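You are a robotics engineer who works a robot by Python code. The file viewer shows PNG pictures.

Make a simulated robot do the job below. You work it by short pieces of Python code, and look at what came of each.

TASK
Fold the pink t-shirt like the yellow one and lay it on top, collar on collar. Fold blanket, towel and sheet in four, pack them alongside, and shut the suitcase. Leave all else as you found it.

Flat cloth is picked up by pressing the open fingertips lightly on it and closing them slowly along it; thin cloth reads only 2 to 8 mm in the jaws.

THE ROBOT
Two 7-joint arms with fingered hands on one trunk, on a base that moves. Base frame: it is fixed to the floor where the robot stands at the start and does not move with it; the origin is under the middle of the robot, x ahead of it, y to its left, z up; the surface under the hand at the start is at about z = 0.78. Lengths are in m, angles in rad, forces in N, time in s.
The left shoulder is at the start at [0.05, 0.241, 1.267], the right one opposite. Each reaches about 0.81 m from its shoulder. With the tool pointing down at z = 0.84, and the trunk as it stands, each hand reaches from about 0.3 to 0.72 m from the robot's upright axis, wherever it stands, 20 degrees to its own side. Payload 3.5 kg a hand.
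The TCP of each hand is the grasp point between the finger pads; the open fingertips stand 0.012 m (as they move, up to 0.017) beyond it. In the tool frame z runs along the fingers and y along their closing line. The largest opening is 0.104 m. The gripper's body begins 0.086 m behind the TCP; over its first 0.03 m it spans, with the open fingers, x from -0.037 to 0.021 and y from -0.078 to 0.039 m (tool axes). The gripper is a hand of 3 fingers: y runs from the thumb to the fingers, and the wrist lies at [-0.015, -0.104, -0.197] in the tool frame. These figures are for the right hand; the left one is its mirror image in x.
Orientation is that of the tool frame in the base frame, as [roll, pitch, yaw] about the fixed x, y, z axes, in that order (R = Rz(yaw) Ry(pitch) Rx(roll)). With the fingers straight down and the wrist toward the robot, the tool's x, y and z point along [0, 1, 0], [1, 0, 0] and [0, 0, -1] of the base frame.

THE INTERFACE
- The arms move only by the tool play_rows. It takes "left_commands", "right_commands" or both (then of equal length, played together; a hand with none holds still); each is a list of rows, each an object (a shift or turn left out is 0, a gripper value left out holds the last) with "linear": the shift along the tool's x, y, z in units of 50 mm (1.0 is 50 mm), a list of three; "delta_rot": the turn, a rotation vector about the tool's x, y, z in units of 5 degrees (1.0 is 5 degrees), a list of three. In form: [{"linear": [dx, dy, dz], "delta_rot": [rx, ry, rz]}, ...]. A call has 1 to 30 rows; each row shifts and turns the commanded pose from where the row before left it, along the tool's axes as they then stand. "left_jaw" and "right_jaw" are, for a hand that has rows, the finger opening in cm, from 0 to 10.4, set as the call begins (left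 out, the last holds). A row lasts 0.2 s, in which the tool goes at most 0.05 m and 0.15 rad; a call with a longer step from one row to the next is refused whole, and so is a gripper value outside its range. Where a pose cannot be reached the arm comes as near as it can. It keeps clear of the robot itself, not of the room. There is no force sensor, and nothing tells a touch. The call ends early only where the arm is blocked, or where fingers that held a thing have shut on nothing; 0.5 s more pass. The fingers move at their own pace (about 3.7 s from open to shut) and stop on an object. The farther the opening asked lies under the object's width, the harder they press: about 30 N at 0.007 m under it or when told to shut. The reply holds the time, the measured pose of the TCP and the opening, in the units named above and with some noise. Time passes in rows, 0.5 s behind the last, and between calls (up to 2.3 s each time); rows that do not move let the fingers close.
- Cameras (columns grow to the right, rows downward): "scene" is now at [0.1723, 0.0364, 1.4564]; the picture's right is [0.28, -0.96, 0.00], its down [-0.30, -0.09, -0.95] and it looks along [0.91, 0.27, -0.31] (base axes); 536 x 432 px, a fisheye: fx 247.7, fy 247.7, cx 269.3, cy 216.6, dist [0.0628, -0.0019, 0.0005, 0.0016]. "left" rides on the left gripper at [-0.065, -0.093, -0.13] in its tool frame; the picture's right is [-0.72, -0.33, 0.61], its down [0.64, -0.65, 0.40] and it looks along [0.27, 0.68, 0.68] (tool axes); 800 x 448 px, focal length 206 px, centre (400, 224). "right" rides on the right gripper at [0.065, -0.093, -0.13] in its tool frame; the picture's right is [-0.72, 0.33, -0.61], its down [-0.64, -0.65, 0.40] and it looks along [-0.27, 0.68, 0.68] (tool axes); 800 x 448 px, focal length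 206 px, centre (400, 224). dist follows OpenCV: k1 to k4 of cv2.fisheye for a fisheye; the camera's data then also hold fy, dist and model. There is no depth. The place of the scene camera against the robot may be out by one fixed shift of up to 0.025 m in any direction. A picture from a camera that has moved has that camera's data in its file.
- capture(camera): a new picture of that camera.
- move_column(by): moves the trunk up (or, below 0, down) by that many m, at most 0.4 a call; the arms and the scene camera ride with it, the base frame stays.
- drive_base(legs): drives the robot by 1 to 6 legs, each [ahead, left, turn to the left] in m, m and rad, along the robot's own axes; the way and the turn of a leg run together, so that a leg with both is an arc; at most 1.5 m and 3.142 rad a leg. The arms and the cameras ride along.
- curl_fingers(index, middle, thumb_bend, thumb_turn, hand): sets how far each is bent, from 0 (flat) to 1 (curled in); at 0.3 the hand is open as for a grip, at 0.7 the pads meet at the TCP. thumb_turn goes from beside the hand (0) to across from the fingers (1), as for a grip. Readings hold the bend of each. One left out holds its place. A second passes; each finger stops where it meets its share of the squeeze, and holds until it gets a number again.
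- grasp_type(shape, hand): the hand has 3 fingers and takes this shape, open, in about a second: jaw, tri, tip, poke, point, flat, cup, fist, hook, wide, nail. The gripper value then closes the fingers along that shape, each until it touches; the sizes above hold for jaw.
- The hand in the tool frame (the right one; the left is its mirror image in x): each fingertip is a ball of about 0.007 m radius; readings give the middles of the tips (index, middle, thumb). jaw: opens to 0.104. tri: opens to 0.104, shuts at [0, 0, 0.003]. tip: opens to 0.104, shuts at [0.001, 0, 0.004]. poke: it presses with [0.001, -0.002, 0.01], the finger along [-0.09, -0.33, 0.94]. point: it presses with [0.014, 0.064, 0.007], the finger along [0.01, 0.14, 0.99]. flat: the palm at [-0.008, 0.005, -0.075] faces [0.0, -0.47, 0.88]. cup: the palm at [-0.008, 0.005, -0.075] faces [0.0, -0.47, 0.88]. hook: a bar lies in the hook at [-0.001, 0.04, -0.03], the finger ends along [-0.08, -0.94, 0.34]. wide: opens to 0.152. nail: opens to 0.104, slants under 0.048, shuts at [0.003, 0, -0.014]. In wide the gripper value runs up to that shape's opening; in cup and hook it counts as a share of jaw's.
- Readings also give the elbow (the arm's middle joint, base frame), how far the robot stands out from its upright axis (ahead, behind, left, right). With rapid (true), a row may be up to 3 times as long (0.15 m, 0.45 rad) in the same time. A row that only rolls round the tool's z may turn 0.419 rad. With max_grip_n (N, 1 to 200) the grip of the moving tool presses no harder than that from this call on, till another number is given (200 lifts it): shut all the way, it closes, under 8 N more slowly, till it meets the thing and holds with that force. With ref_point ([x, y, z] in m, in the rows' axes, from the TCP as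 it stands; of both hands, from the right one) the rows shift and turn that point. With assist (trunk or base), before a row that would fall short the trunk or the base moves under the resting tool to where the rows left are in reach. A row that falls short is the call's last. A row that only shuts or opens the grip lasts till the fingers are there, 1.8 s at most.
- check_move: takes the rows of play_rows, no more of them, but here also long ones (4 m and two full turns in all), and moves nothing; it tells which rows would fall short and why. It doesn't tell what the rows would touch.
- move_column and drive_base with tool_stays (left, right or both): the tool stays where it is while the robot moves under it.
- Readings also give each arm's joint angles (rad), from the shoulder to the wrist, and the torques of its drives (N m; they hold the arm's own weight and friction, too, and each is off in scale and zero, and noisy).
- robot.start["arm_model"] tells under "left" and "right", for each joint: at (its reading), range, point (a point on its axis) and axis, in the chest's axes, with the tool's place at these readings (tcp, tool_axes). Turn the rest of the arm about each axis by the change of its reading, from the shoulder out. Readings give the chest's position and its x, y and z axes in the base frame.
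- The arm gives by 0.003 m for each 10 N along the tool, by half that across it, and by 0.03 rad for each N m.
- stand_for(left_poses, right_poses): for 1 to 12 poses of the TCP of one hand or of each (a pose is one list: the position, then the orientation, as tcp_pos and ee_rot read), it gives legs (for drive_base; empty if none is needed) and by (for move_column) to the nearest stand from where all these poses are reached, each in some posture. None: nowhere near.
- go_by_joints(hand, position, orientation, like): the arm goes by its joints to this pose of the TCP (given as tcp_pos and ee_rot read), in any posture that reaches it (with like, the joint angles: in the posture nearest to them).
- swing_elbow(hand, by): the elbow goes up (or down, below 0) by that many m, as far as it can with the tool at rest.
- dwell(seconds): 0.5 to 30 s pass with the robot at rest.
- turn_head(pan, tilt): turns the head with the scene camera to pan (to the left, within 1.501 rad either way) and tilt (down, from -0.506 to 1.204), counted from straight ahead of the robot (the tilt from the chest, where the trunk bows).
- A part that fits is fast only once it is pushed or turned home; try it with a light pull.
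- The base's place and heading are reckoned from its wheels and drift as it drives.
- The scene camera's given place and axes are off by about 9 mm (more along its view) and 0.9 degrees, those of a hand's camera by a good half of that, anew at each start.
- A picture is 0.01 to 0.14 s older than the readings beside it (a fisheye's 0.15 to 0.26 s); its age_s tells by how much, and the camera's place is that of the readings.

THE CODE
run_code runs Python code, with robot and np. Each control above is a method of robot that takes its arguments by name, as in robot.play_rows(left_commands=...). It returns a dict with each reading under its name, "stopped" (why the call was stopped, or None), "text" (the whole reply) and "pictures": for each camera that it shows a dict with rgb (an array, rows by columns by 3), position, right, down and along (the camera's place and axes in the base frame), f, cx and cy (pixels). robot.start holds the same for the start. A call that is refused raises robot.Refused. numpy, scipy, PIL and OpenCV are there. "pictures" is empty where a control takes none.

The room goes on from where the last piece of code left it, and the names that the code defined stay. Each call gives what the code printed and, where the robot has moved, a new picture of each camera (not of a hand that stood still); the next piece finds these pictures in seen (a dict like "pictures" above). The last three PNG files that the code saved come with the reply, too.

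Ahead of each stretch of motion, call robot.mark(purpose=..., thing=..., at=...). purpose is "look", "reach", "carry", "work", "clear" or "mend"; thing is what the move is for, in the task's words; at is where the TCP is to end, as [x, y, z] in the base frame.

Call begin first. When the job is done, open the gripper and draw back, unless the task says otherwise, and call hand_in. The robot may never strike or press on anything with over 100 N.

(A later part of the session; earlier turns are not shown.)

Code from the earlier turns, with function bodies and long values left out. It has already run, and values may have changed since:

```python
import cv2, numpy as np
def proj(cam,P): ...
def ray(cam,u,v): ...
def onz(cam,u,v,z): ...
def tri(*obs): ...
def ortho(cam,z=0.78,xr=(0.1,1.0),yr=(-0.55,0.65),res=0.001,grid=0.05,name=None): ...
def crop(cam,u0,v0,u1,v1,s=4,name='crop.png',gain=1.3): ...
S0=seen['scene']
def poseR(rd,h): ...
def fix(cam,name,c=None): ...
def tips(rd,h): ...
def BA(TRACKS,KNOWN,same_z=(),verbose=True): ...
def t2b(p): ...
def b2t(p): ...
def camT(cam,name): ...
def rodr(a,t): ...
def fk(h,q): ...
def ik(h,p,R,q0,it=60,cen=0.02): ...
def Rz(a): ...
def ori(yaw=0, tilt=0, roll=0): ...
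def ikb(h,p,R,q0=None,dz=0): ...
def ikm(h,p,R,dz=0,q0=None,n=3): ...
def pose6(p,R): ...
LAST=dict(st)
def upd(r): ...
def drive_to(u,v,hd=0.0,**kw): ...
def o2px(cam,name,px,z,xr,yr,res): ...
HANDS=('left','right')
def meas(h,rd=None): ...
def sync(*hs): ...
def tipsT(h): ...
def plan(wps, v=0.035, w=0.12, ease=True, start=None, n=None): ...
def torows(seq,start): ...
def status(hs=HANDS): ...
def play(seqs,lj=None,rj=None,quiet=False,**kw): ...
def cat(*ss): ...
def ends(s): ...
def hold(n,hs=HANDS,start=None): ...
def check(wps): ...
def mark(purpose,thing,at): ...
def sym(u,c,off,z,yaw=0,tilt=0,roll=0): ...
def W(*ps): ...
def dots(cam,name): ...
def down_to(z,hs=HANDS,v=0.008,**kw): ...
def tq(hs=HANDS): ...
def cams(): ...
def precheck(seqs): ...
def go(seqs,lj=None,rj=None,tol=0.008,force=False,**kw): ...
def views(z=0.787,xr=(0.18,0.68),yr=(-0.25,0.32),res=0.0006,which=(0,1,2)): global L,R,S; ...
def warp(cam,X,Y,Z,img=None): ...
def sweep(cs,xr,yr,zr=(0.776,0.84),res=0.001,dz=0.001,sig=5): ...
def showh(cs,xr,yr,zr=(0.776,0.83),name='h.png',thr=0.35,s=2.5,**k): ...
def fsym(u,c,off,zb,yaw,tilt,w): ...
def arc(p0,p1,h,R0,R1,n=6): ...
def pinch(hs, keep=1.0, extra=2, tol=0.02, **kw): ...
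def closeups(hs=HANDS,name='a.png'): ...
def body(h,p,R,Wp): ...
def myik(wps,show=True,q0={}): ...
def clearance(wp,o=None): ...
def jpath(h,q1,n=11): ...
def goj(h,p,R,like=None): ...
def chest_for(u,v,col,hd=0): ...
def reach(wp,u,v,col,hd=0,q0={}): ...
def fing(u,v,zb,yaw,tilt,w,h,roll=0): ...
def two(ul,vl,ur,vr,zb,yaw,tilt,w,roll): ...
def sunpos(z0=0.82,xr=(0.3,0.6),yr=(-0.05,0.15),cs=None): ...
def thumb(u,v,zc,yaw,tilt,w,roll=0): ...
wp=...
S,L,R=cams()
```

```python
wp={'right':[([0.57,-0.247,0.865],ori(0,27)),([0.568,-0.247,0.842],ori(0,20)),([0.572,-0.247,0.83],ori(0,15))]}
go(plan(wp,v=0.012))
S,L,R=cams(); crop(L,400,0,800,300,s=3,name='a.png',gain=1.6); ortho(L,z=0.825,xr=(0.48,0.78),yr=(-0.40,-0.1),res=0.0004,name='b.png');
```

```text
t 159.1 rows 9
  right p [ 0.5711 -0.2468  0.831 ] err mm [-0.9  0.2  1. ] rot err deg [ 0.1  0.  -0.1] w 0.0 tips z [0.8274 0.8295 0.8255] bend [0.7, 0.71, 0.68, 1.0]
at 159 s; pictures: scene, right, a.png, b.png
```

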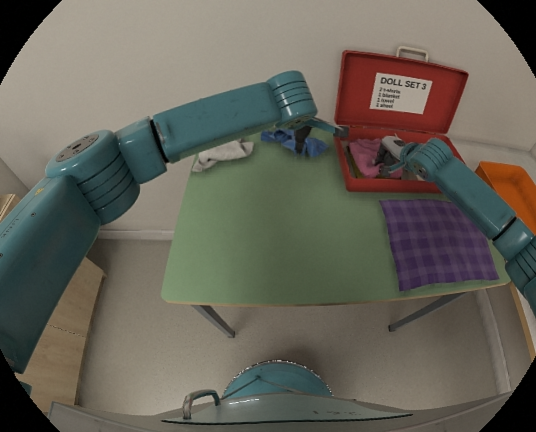

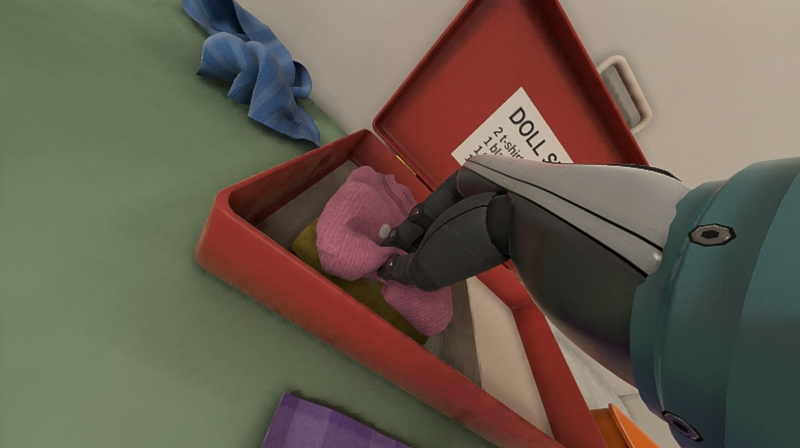

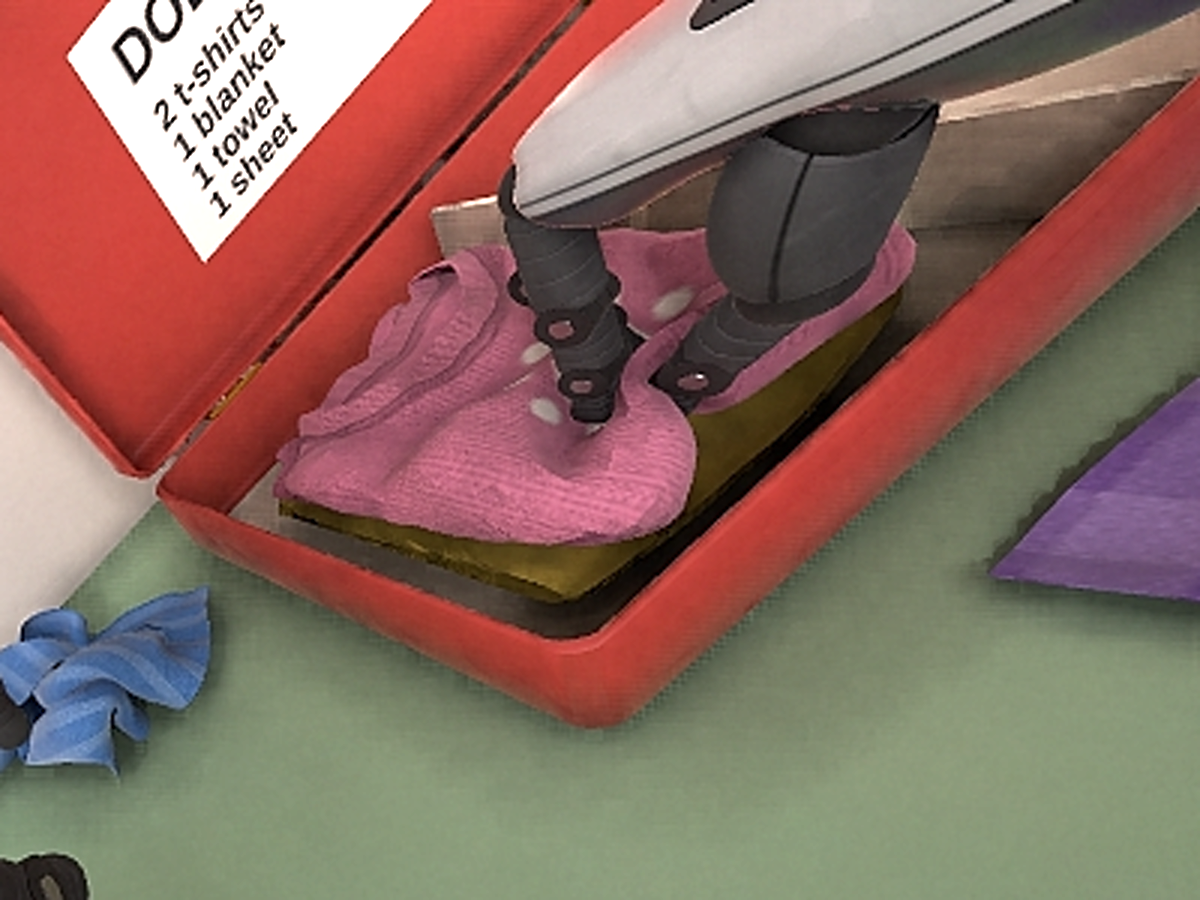

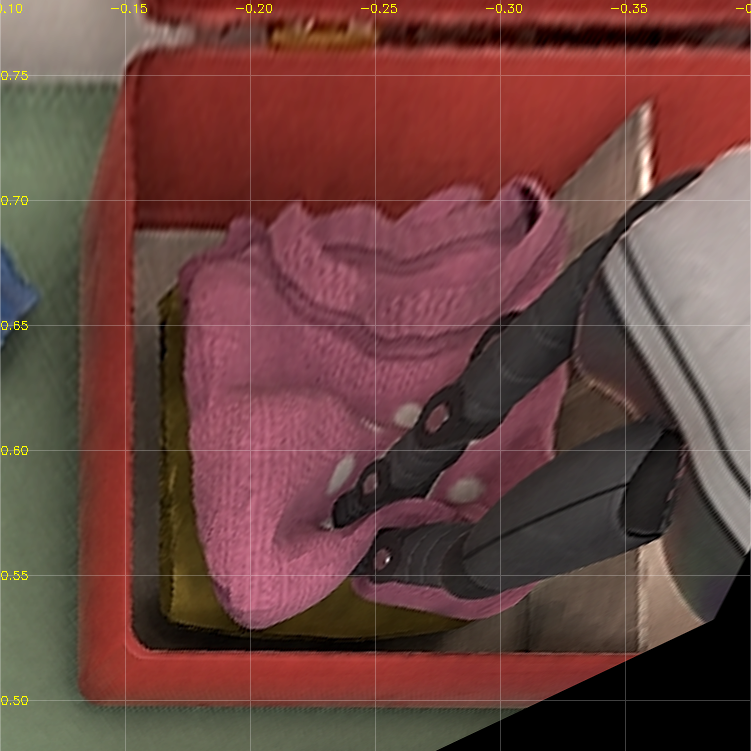

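```python
mark('clear','folded pink t-shirt',[0.55,-0.33,0.93])
s1=plan({'right':[([0.571,-0.244,0.832],ori(0,8))]},n=5,ease=False)
s2=plan({'right':[([0.566,-0.244,0.855],ori(0,8)),([0.555,-0.27,0.90],ori(0,8)),([0.52,-0.38,0.94],ori(0,8))]},v=0.02,start=ends(s1))
go(cat(s1,s2),rj=3.5)
views(z=0.825,xr=(0.48,0.78),yr=(-0.40,-0.1),res=0.0004)
```

```text
t 163.6 rows 18
  right p [ 0.52   -0.3804  0.9402] err mm [-0.  -0.4  0.2] rot err deg [ 0.2 -0.1  0.2] w 0.0364 tips z [0.9395 0.9411 0.933 ] bend [0.57, 0.57, 0.56, 1.0]
at 164 s; pictures: scene, right, a.png, b.png, c.png
```

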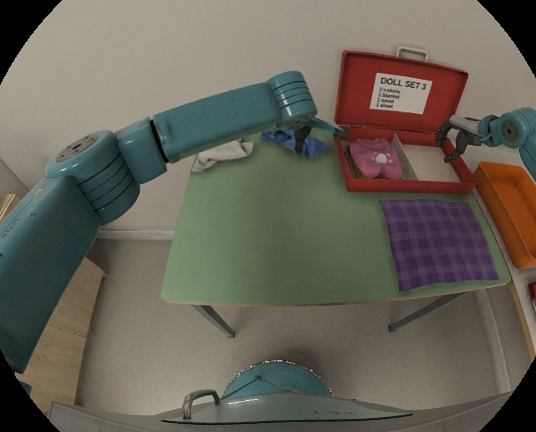

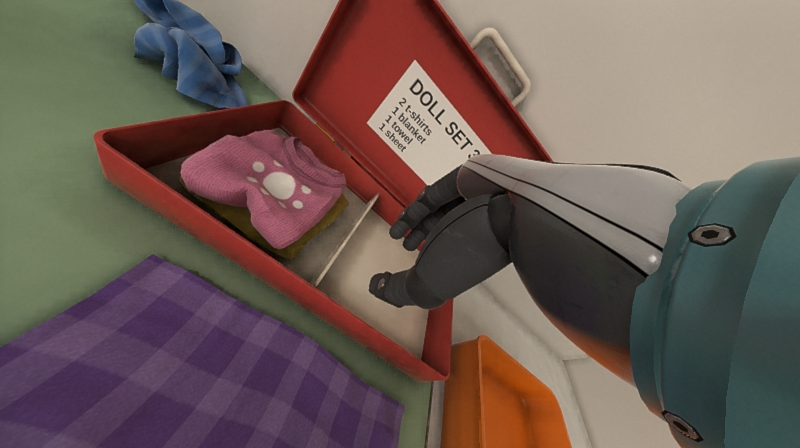

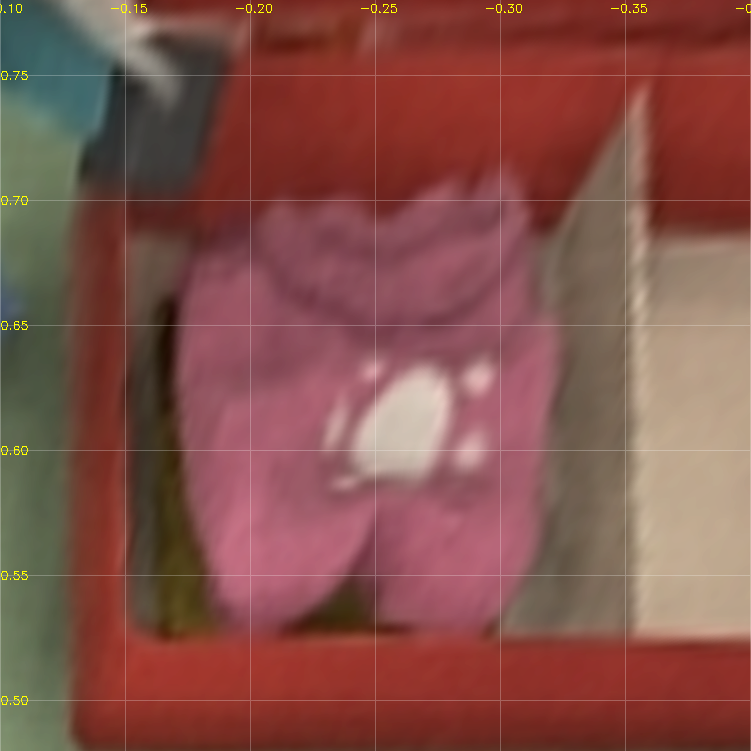

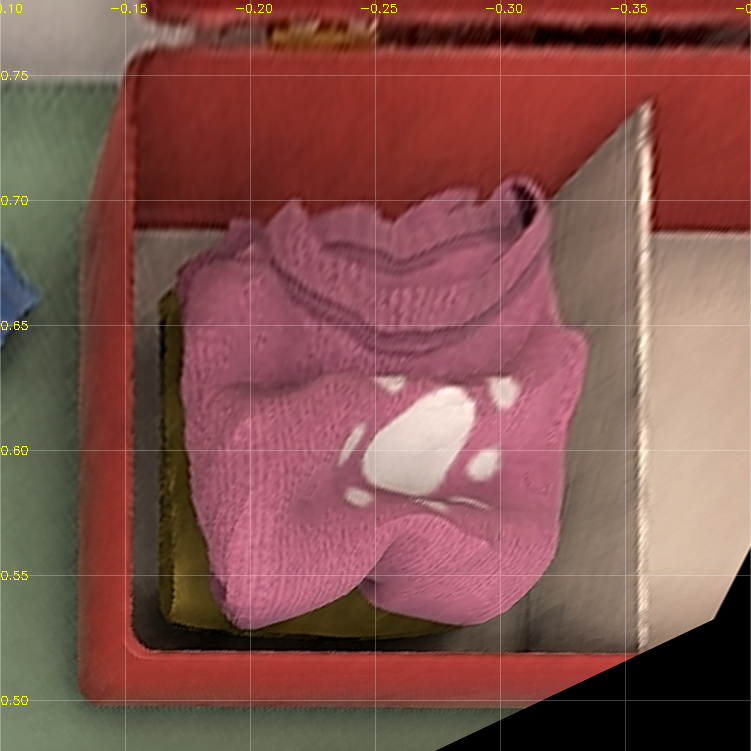

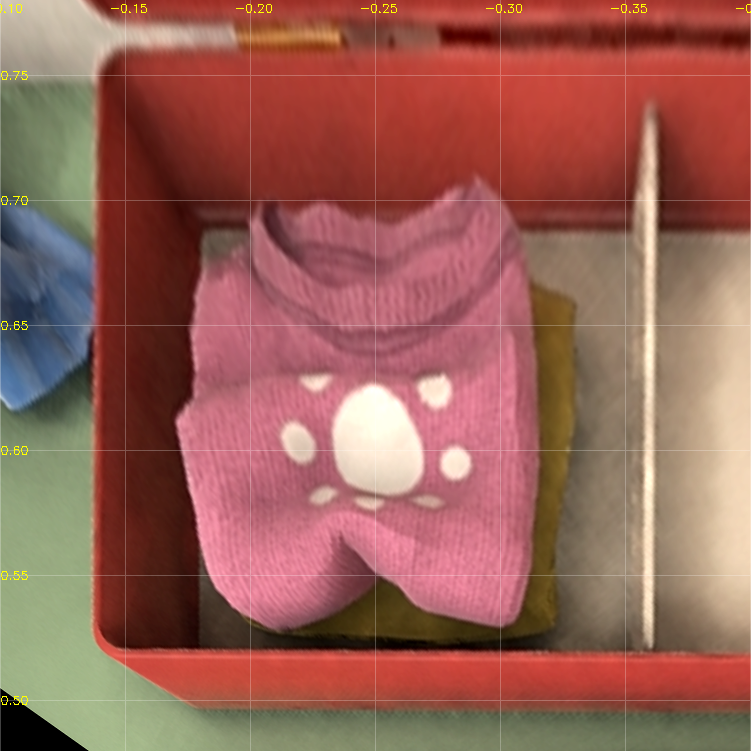

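```python
print(sunpos(0.835,xr=(0.55,0.66),yr=(-0.32,-0.2)))
H=showh([S,L,R],(0.50,0.74),(-0.36,-0.14),zr=(0.785,0.87),name='a.png',s=4,thr=0.25,sig=6)
crop(R,150,100,380,290,s=5,name='b.png'); crop(L,460,50,740,230,s=4,name='c.png',gain=1.6);
```

```text
(array([ 0.59023775, -0.25443867,  0.83795589]), [0.0014, 0.0014])
at 164 s; pictures: a.png, b.png, c.png
```

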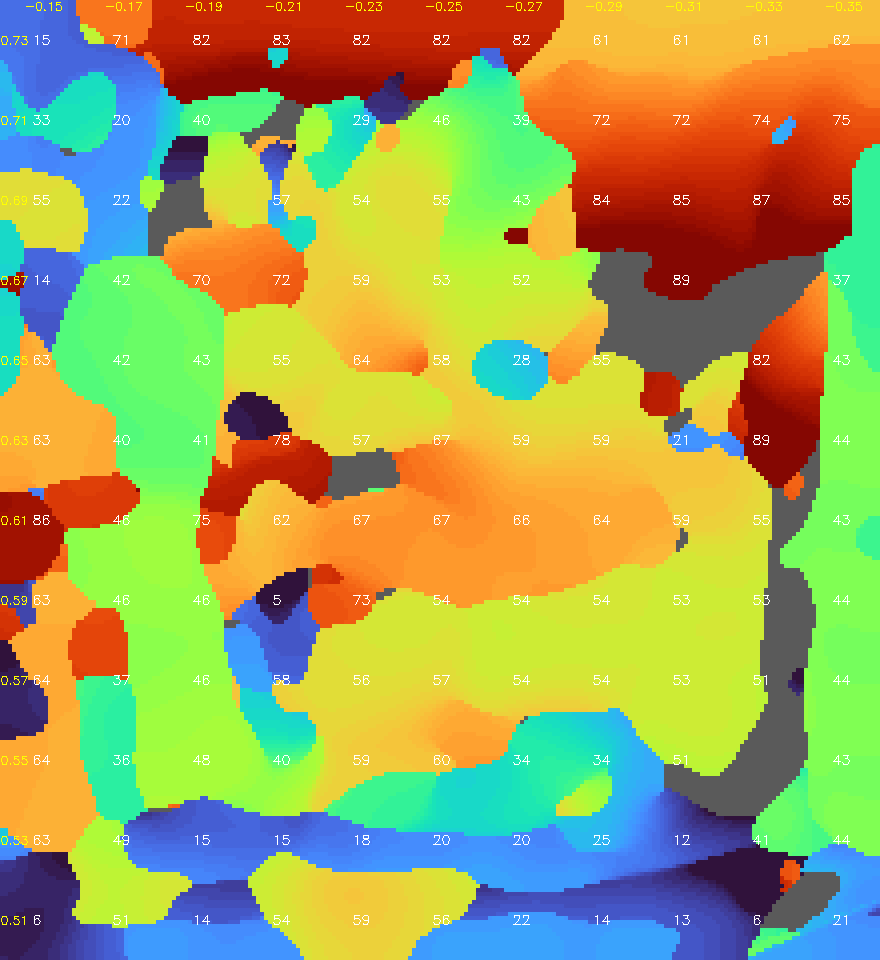

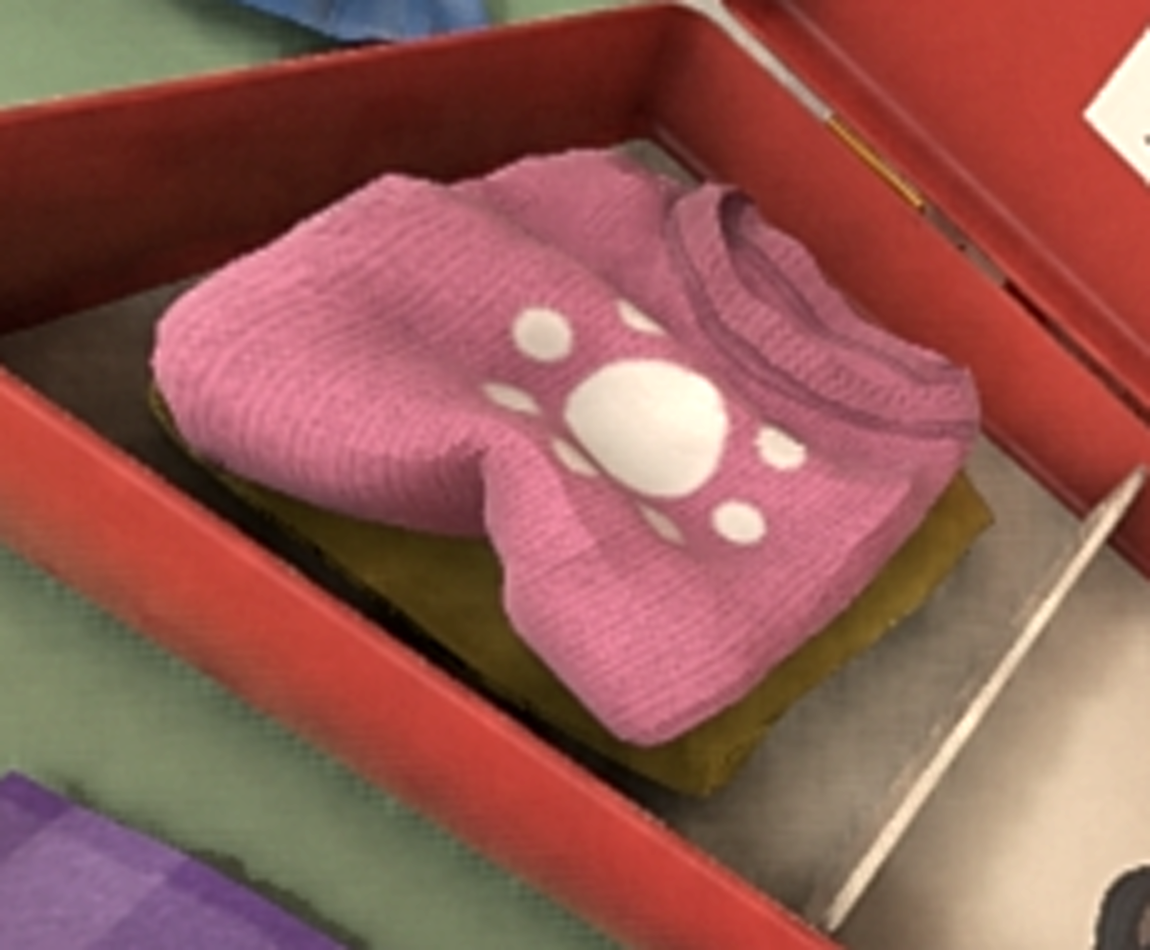

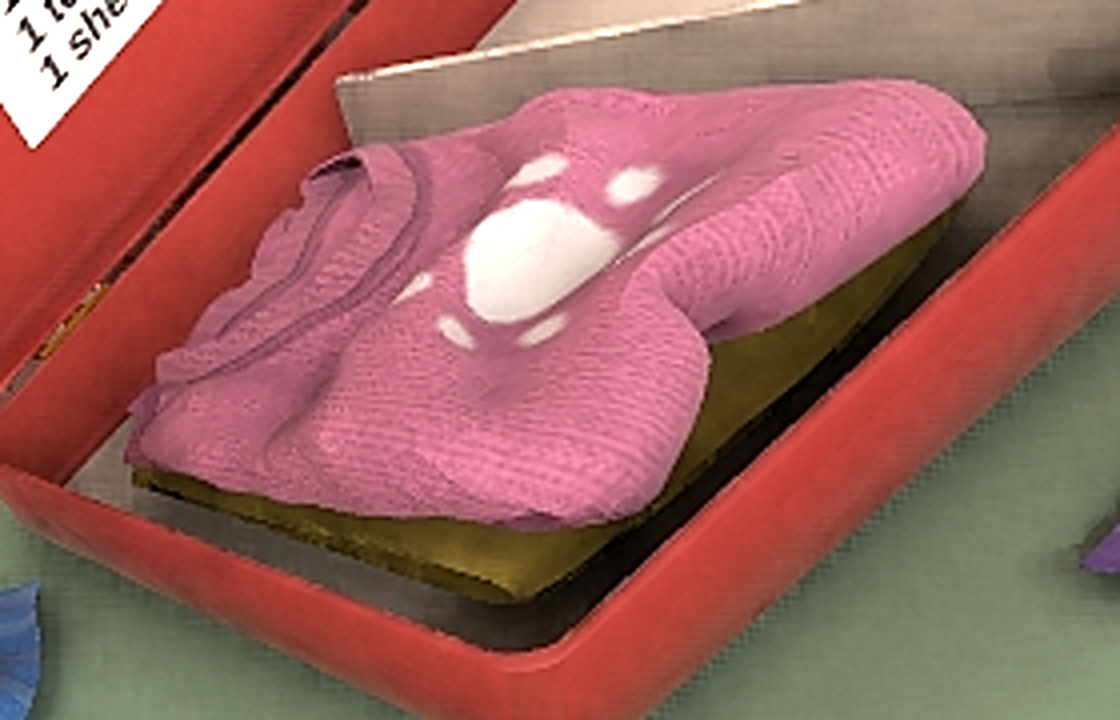

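```python
S0T=camT(S0,'scene'); crop(S0,400,220,536,400,s=5,name='a.png')
print('leg',onz(S0T,487,368,0.0),onz(S0T,487,368,0.4),'edge',onz(S0T,500,372,0.76),onz(S0T,430,255,0.76))
def P2(l,r): return {'left':l,'right':r}
cb=-0.38
f1=W(sym(0.223,cb,0.135,0.787,10,12),sym(0.205,cb,0.135,0.79,10,12),sym(0.33,cb,0.135,0.89,5,0),sym(0.45,cb,0.135,0.80,0,-12))
def f2(yl,yr):
    return W(P2(([0.35,-0.525,0.79],ori(yl)),([0.45,-0.525,0.79],ori(yr))),P2(([0.35,-0.38,0.9],ori(yl)),([0.45,-0.38,0.9],ori(yr))),P2(([0.35,-0.24,0.80],ori(yl)),([0.45,-0.24,0.80],ori(yr))))
def f2b(yl,yr):
    return W(P2(([0.45,-0.235,0.79],ori(yl)),([0.35,-0.235,0.79],ori(yr))),P2(([0.45,-0.38,0.9],ori(yl)),([0.35,-0.38,0.9],ori(yr))),P2(([0.45,-0.52,0.80],ori(yl)),([0.35,-0.52,0.80],ori(yr))))
q0={'left':[1.2,0.5,-1.4,1.8,0.6,-1.3,1.0],'right':[1.2,0.5,-1.4,1.8,0.6,-1.3,1.0]}
for b in ((-0.15,-0.30),(-0.15,-0.25)):
    reach(f1,*b,-0.1,q0=q0)
for b in ((-0.15,-0.30),(-0.08,-0.30)):
  for yl,yr in ((-70,70),(-60,45),(-80,50)):
    print(yl,yr,end=' '); o=reach(f2(yl,yr),*b,-0.1,q0=q0); clearance(f2(yl,yr),o)
  for yl,yr in ((-60,70),(-45,60)):
    print('b',yl,yr,end=' '); o=reach(f2b(yl,yr),*b,-0.1,q0=q0); clearance(f2b(yl,yr),o)
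```

```text
leg [-0.52319862 -1.1720515   0.        ] [-0.3317604  -0.84918872  0.4       ] edge [-0.19995187 -0.59271001  0.76      ] [ 0.21429113 -0.60979454  0.76      ]
base -0.15 -0.3 -0.1 0 l 24 20 33 59 | r  9  4 29 86
base -0.15 -0.25 -0.1 0 l 34 31 33 45 | r 12  7 31 91
-70 70 base -0.15 -0.3 -0.1 0 l -- 63 89 | r 93 86 37
clear [0.006 0.006 0.006] 35 35 35 | ik err 0.005 | margin [0.02 0.63 0.38]
-60 45 base -0.15 -0.3 -0.1 0 l  4 63 81 | r 112 93 47
clear [-0.022 -0.022 -0.022] 35 35 35 | ik err 0.0 | margin [0.05 0.63 0.47]
-80 50 base -0.15 -0.3 -0.1 0 l -- 61 94 | r 113 92 46
clear [-0.019 -0.019 -0.019] 35 35 35 | ik err 0.058 | margin [0.02 0.61 0.47]
b -60 70 base -0.15 -0.3 -0.1 0 l 78 44 -- | r 63 74 90
clear [-0.007 -0.007 -0.007] 53 53 53 | ik err 0.116 | margin [0.63 0.45 0.1 ]
b -45 60 base -0.15 -0.3 -0.1 0 l 82 46 -- | r 64 66 81
clear [-0.022 -0.022 -0.022] 53 53 53 | ik err 0.203 | margin [0.64 0.46 0.02]
-70 70 base -0.08 -0.3 -0.1 0 l 17 68 59 | r 104 88 59
clear [0.006 0.006 0.006] 35 35 35 | ik err 0.0 | margin [0.17 0.69 0.59]
-60 45 base -0.08 -0.3 -0.1 0 l 16 64 52 | r 85 70 61
clear [-0.022 -0.022 -0.022] 35 35 35 | ik err 0.0 | margin [0.17 0.64 0.53]
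-80 50 base -0.08 -0.3 -0.1 0 l 15 68 66 | r 89 73 61
clear [-0.019 -0.019 -0.019] 35 35 35 | ik err 0.0 | margin [0.15 0.69 0.62]
b -60 70 base -0.08 -0.3 -0.1 0 l 96 59 -- | r 71 43 59
clear [-0.007 -0.007 -0.007] 53 53 53 | ik err 0.034 | margin [0.71 0.43 0.02]
b -45 60 base -0.08 -0.3 -0.1 0 l 87 57 -- | r 71 36 52
clear [-0.022 -0.022 -0.022] 53 53 53 | ik err 0.018 | margin [0.71 0.37 0.02]
at 164 s; pictures: a.png
```

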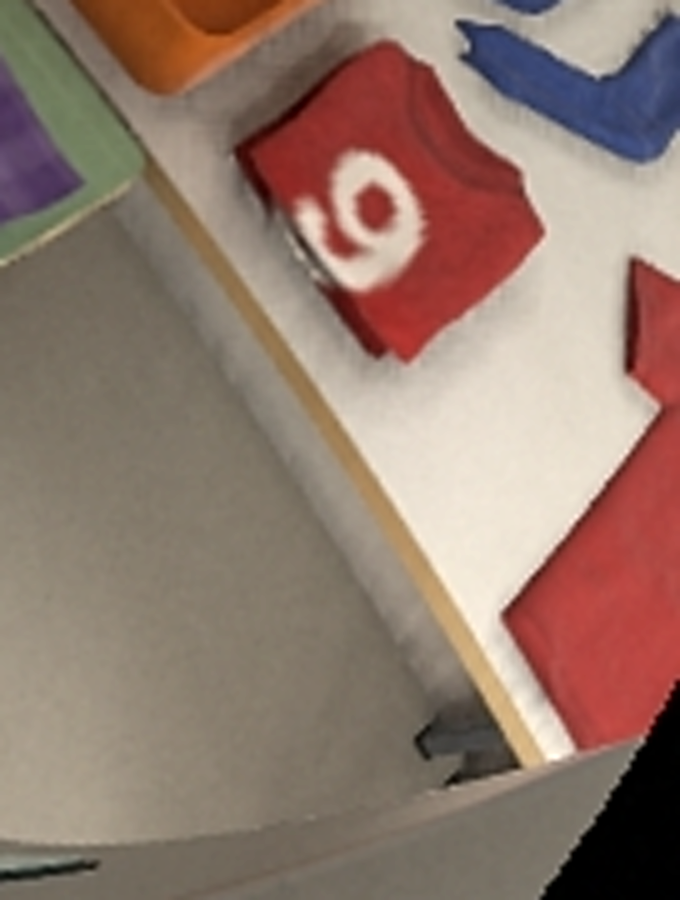

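```python
mark('reach','blanket',[0.47,-0.525,0.79])
drive_to(-0.15,-0.29); sync()
views(z=0.783,xr=(0.17,0.57),yr=(-0.65,-0.15),res=0.0005); status()
```

```text
base [-0.1507 -0.294 ] -0.1
  left p [ 0.4994 -0.3486  0.9292] err mm [0. 0. 0.] rot err deg [0. 0. 0.] w 0.0364 tips z [0.9288 0.9294 0.9216] bend [0.56, 0.57, 0.55, 1.0]
  right p [ 0.4735 -0.7179  0.94  ] err mm [0. 0. 0.] rot err deg [0. 0. 0.] w 0.0364 tips z [0.9393 0.9409 0.9328] bend [0.57, 0.57, 0.56, 1.0]
at 166 s; pictures: scene, right, left, a.png, b.png, c.png
```

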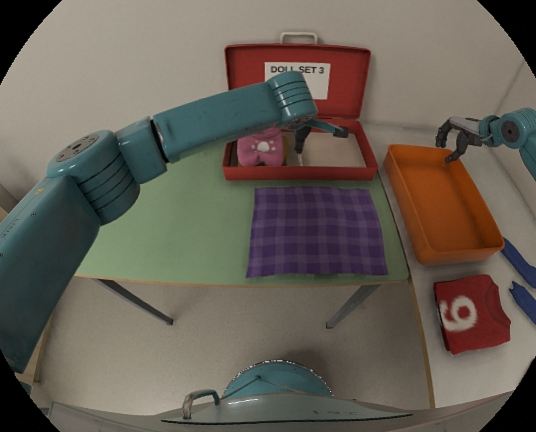

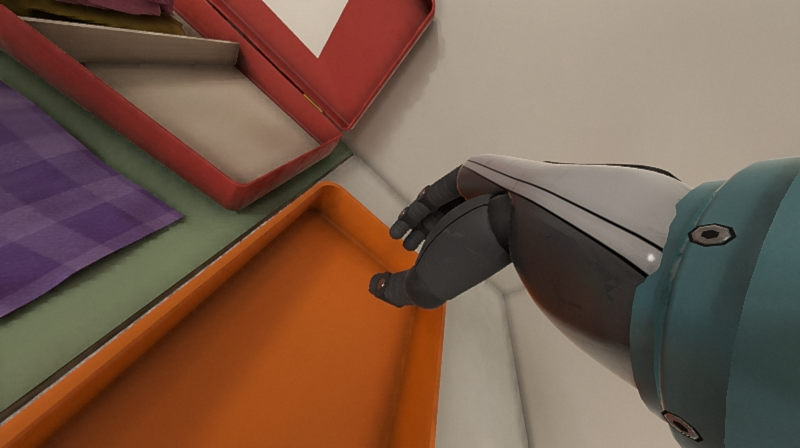

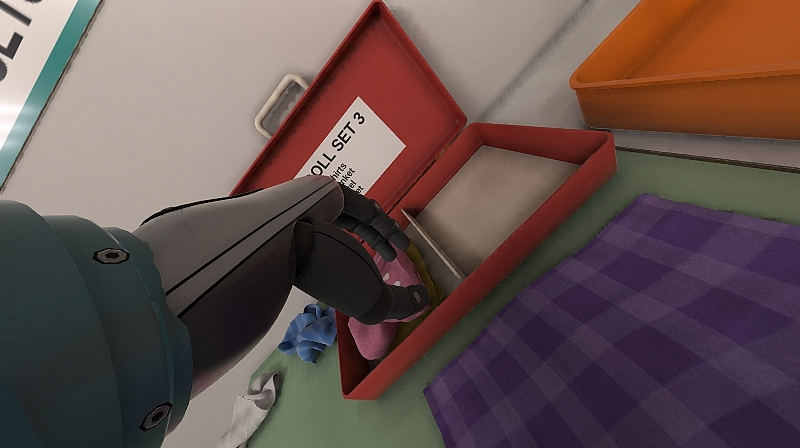

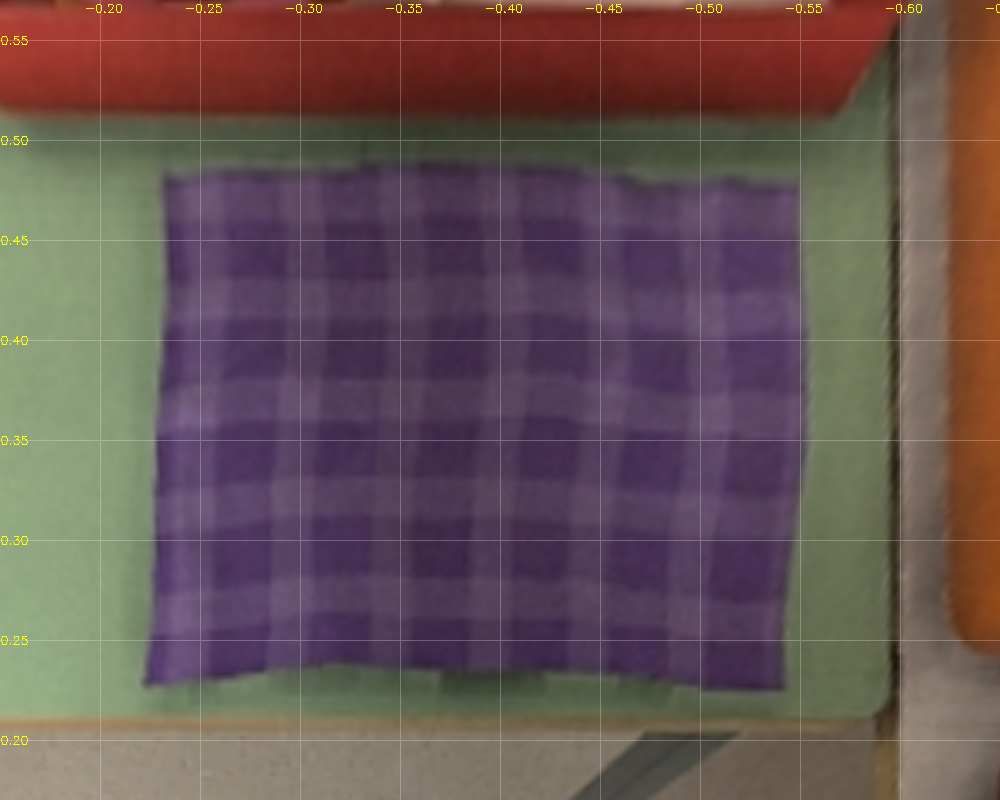

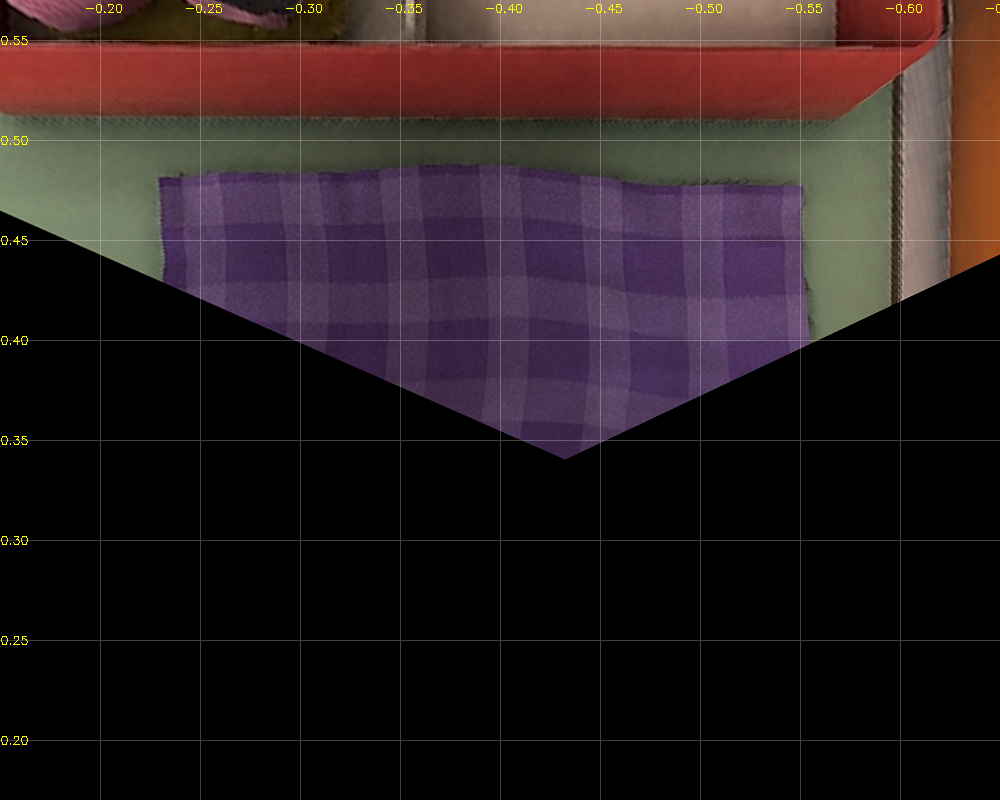

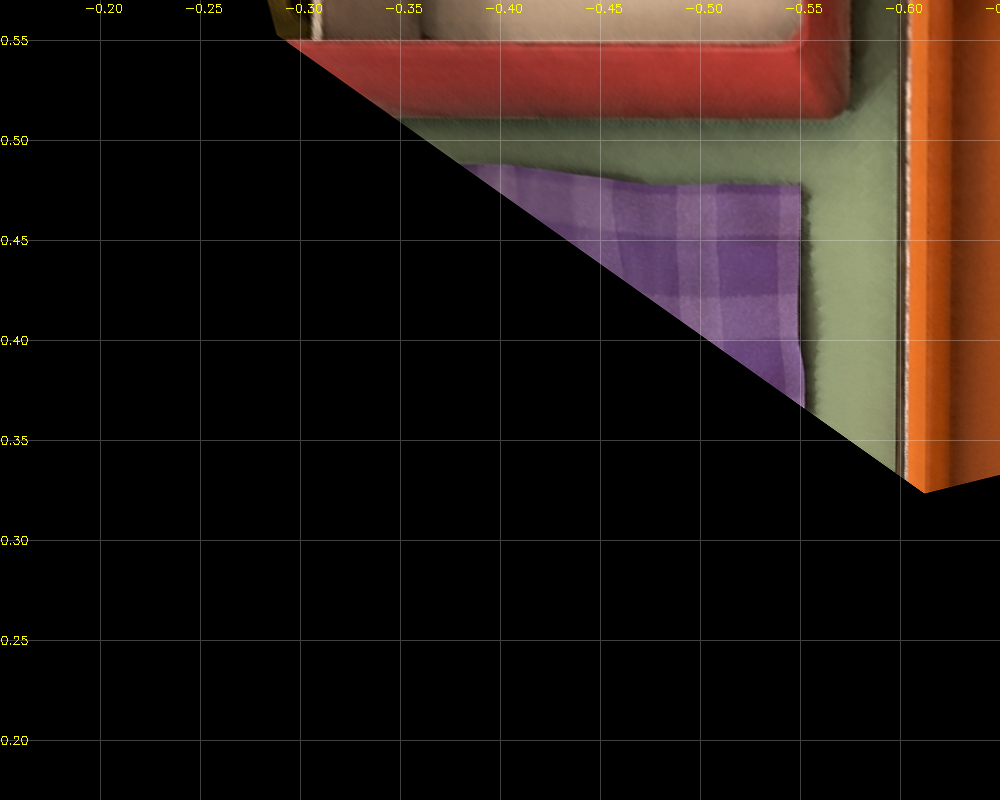

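```python
Rr=ori(75); Rl=ori(-75)
pr=np.array([0.458,-0.533,0.791]); pl=np.array([0.25,-0.524,0.791]); up=lambda p,h: np.array(p)+[0,0,h]
wp={'right':[([0.46,-0.62,0.92],ori(40,5)),(up(pr,0.04),Rr),(pr,Rr)]+arc(pr+[0,0.01,0],[0.461,-0.264,0.80],0.09,Rr,ori(75,15),n=4),
    'left':[([0.35,-0.42,0.90],ori(-45,5)),(up(pl,0.04),Rl),(pl,Rl)]+arc(pl+[0,0.01,0],[0.248,-0.258,0.80],0.09,Rl,ori(-75,-15),n=4)}
clearance(wp); check(wp)
s1=plan({h:wp[h][:2] for h in HANDS}); go(s1,lj=3,rj=3)
views(z=0.783,xr=(0.17,0.57),yr=(-0.65,-0.35),res=0.0005,which=(1,2)); print(tipsT('left'),tipsT('right'))
```

```text
clear [0.157 0.077 0.077 0.074 0.072 0.069 0.067] 43 35 35 35 35 35 35 | ik err 0.0 | margin [0.51 0.19 0.18 0.34 0.58 0.59 0.48]
every row is in reach
left fingertips at the last pose, as now bent (base frame): [[0.34, -0.159, 0.79], [0.353, -0.148, 0.79], [0.314, -0.117, 0.804]]
right fingertips at the last pose, as now bent (base frame): [[0.519, -0.033, 0.803], [0.536, -0.031, 0.804], [0.532, -0.081, 0.791]]
t 169.4 rows 14
  left p [ 0.2491 -0.5249  0.8312] err mm [-0.9 -0.9  0.2] rot err deg [-0.2 -0.2 -0. ] w 0.0302 tips z [0.8274 0.8269 0.8283] bend [0.58, 0.59, 0.59, 1.0]
  right p [ 0.4575 -0.5325  0.8312] err mm [-0.5  0.5  0.2] rot err deg [0.  0.1 0. ] w 0.0306 tips z [0.8268 0.8272 0.8286] bend [0.59, 0.58, 0.58, 1.0]
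[[ 0.24914878 -0.54813441  0.82736851]
 [ 0.26549594 -0.54345551  0.82690143]
 [ 0.24301714 -0.50236143  0.82831576]] [[ 0.45717585 -0.50897116  0.8268036 ]
 [ 0.4737675  -0.51350916  0.82716924]
 [ 0.45097559 -0.55503146  0.82861058]]
at 169 s; pictures: scene, right, left, b.png, c.png
```

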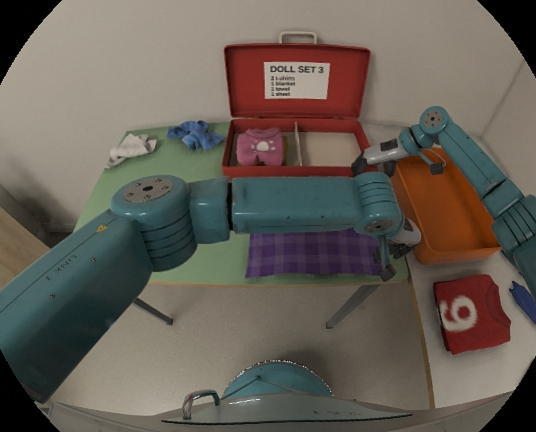

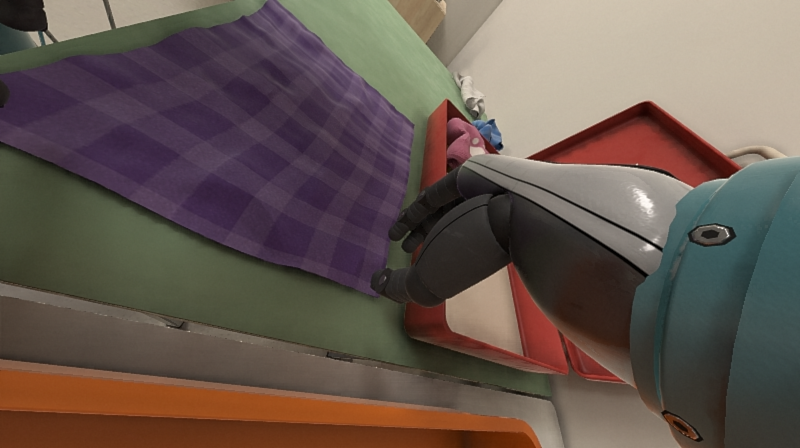

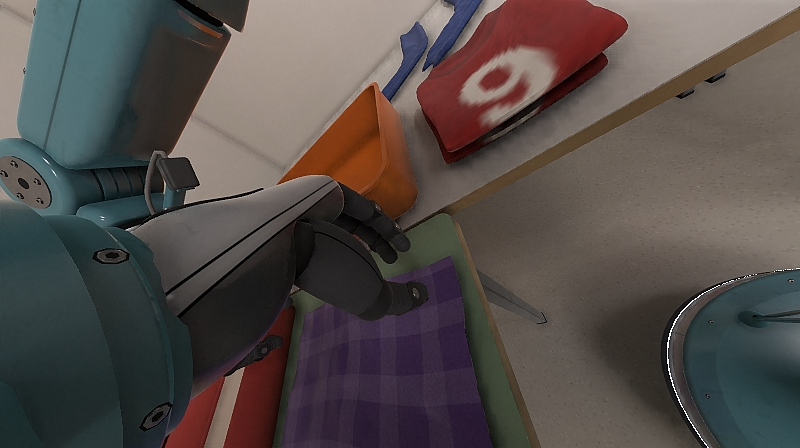

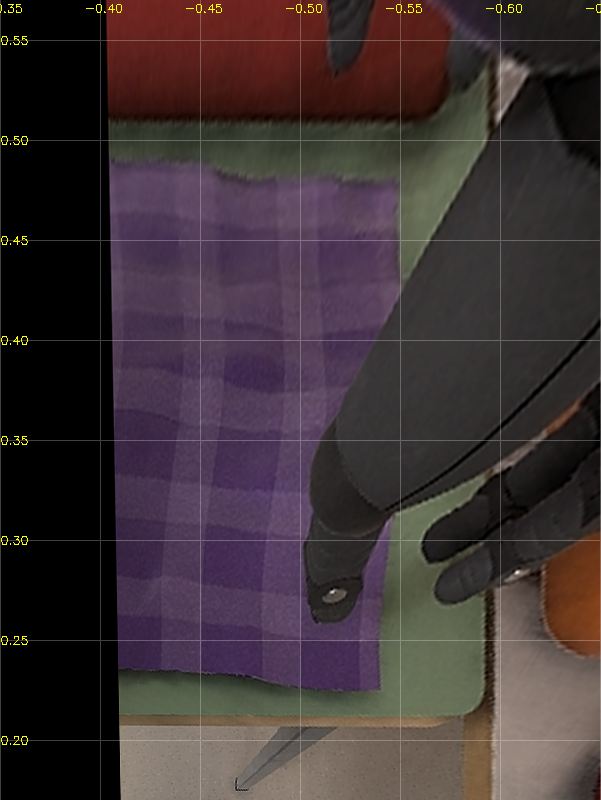

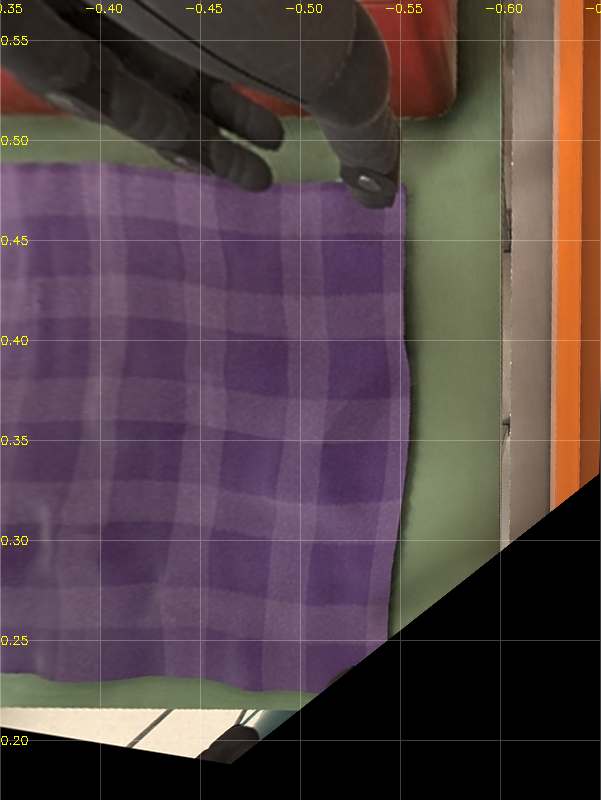

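```python
go(plan({'left':[(pl,Rl)],'right':[(pr+[-0.002,0,0],Rr)]},v=0.01))
pinch(HANDS,keep={'left':0.6,'right':-0.6},max_grip_n=15); closeups(); print(LAST['left_fingertips'],LAST['right_fingertips'])
```

```text
t 171.2 rows 7
  left p [ 0.2499 -0.525   0.7928] err mm [-0.1 -1.   1.8] rot err deg [-0.2 -0.2 -0. ] w 0.0302 tips z [0.789  0.7885 0.7899] bend [0.58, 0.59, 0.59, 1.0]
  right p [ 0.4566 -0.5328  0.7922] err mm [0.6 0.2 1.2] rot err deg [ 0.1 -0.  -0. ] w 0.0306 tips z [0.7878 0.7882 0.7896] bend [0.59, 0.58, 0.58, 1.0]
t 173.1 rows 7
  left p [ 0.2471 -0.5159  0.793 ] err mm [-0.6 -0.7  2. ] rot err deg [-0.3 -0.2 -0. ] w 0.0 tips z [0.7887 0.7897 0.7886] bend [0.7, 0.72, 0.7, 1.0]
  right p [ 0.4583 -0.5246  0.793 ] err mm [-0.1 -0.5  2. ] rot err deg [ 0.1  0.1 -0. ] w 0.0 tips z [0.7889 0.7876 0.7879] bend [0.7, 0.71, 0.7, 1.0]
[[-0.0066, 0.0036, 0.0043], [0.0109, 0.0003, 0.0033], [0.0007, -0.0042, 0.0044]] [[0.0063, 0.0031, 0.0041], [-0.0107, 0.0014, 0.0054], [0.0007, -0.0109, 0.0051]]
at 173 s; pictures: scene, right, left, a.png
```

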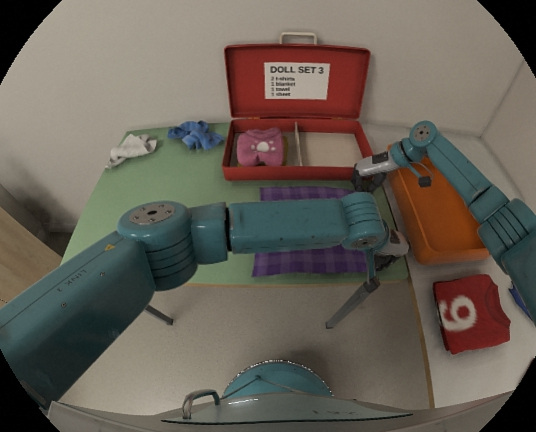

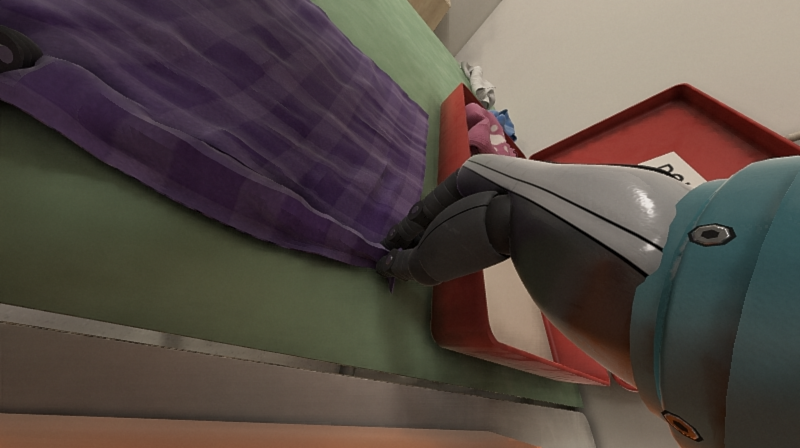

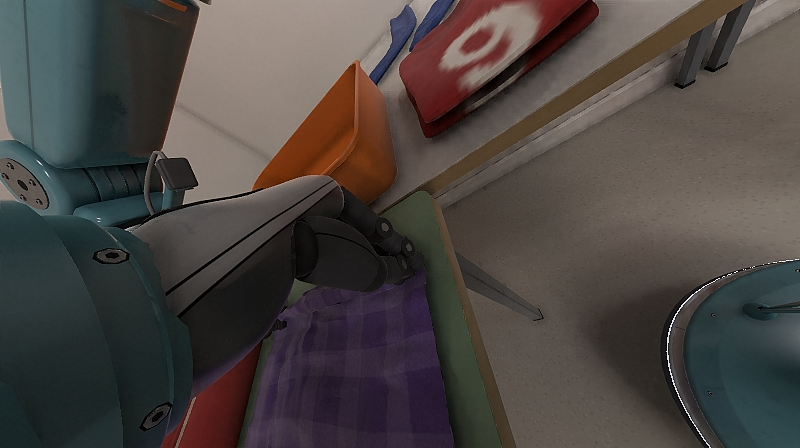

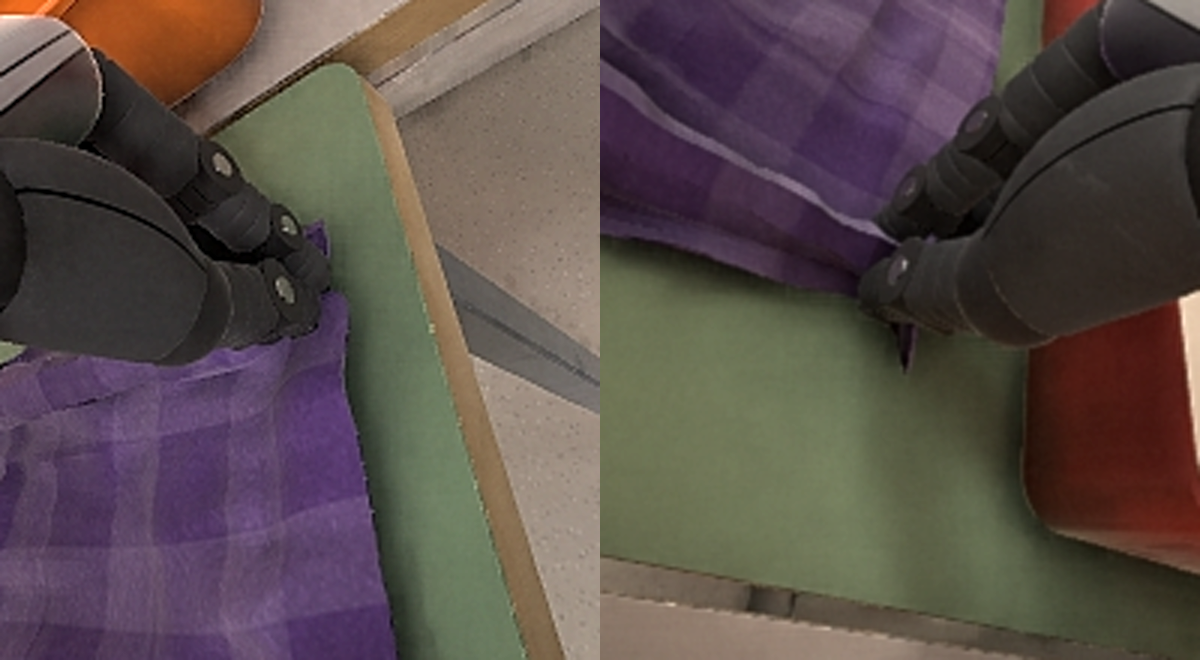

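```python
mark('work','blanket, first fold',[0.461,-0.28,0.80])
go(plan({'right':[([0.459,-0.515,0.825],Rr),([0.46,-0.47,0.875],ori(75,3)),([0.461,-0.41,0.895],ori(75,6))],'left':[([0.247,-0.507,0.825],Rl),([0.247,-0.463,0.875],ori(-75,-3)),([0.247,-0.404,0.895],ori(-75,-6))]},v=0.022))
views(z=0.785,xr=(0.17,0.57),yr=(-0.6,-0.15),res=0.0005,which=(0,2))
```

```text
t 176.0 rows 10
  right p [ 0.4607 -0.4105  0.8953] err mm [-0.3 -0.5  0.3] rot err deg [-0.1  0.2 -0.3] w 0.0 tips z [0.8915 0.8908 0.8923] bend [0.7, 0.72, 0.7, 1.0]
  left p [ 0.2466 -0.4042  0.8951] err mm [-0.4 -0.2  0.1] rot err deg [-0.1 -0.   0.1] w 0.0 tips z [0.891  0.8903 0.8961] bend [0.7, 0.7, 0.66, 1.0]
at 176 s; pictures: scene, right, left, a.png, c.png
```

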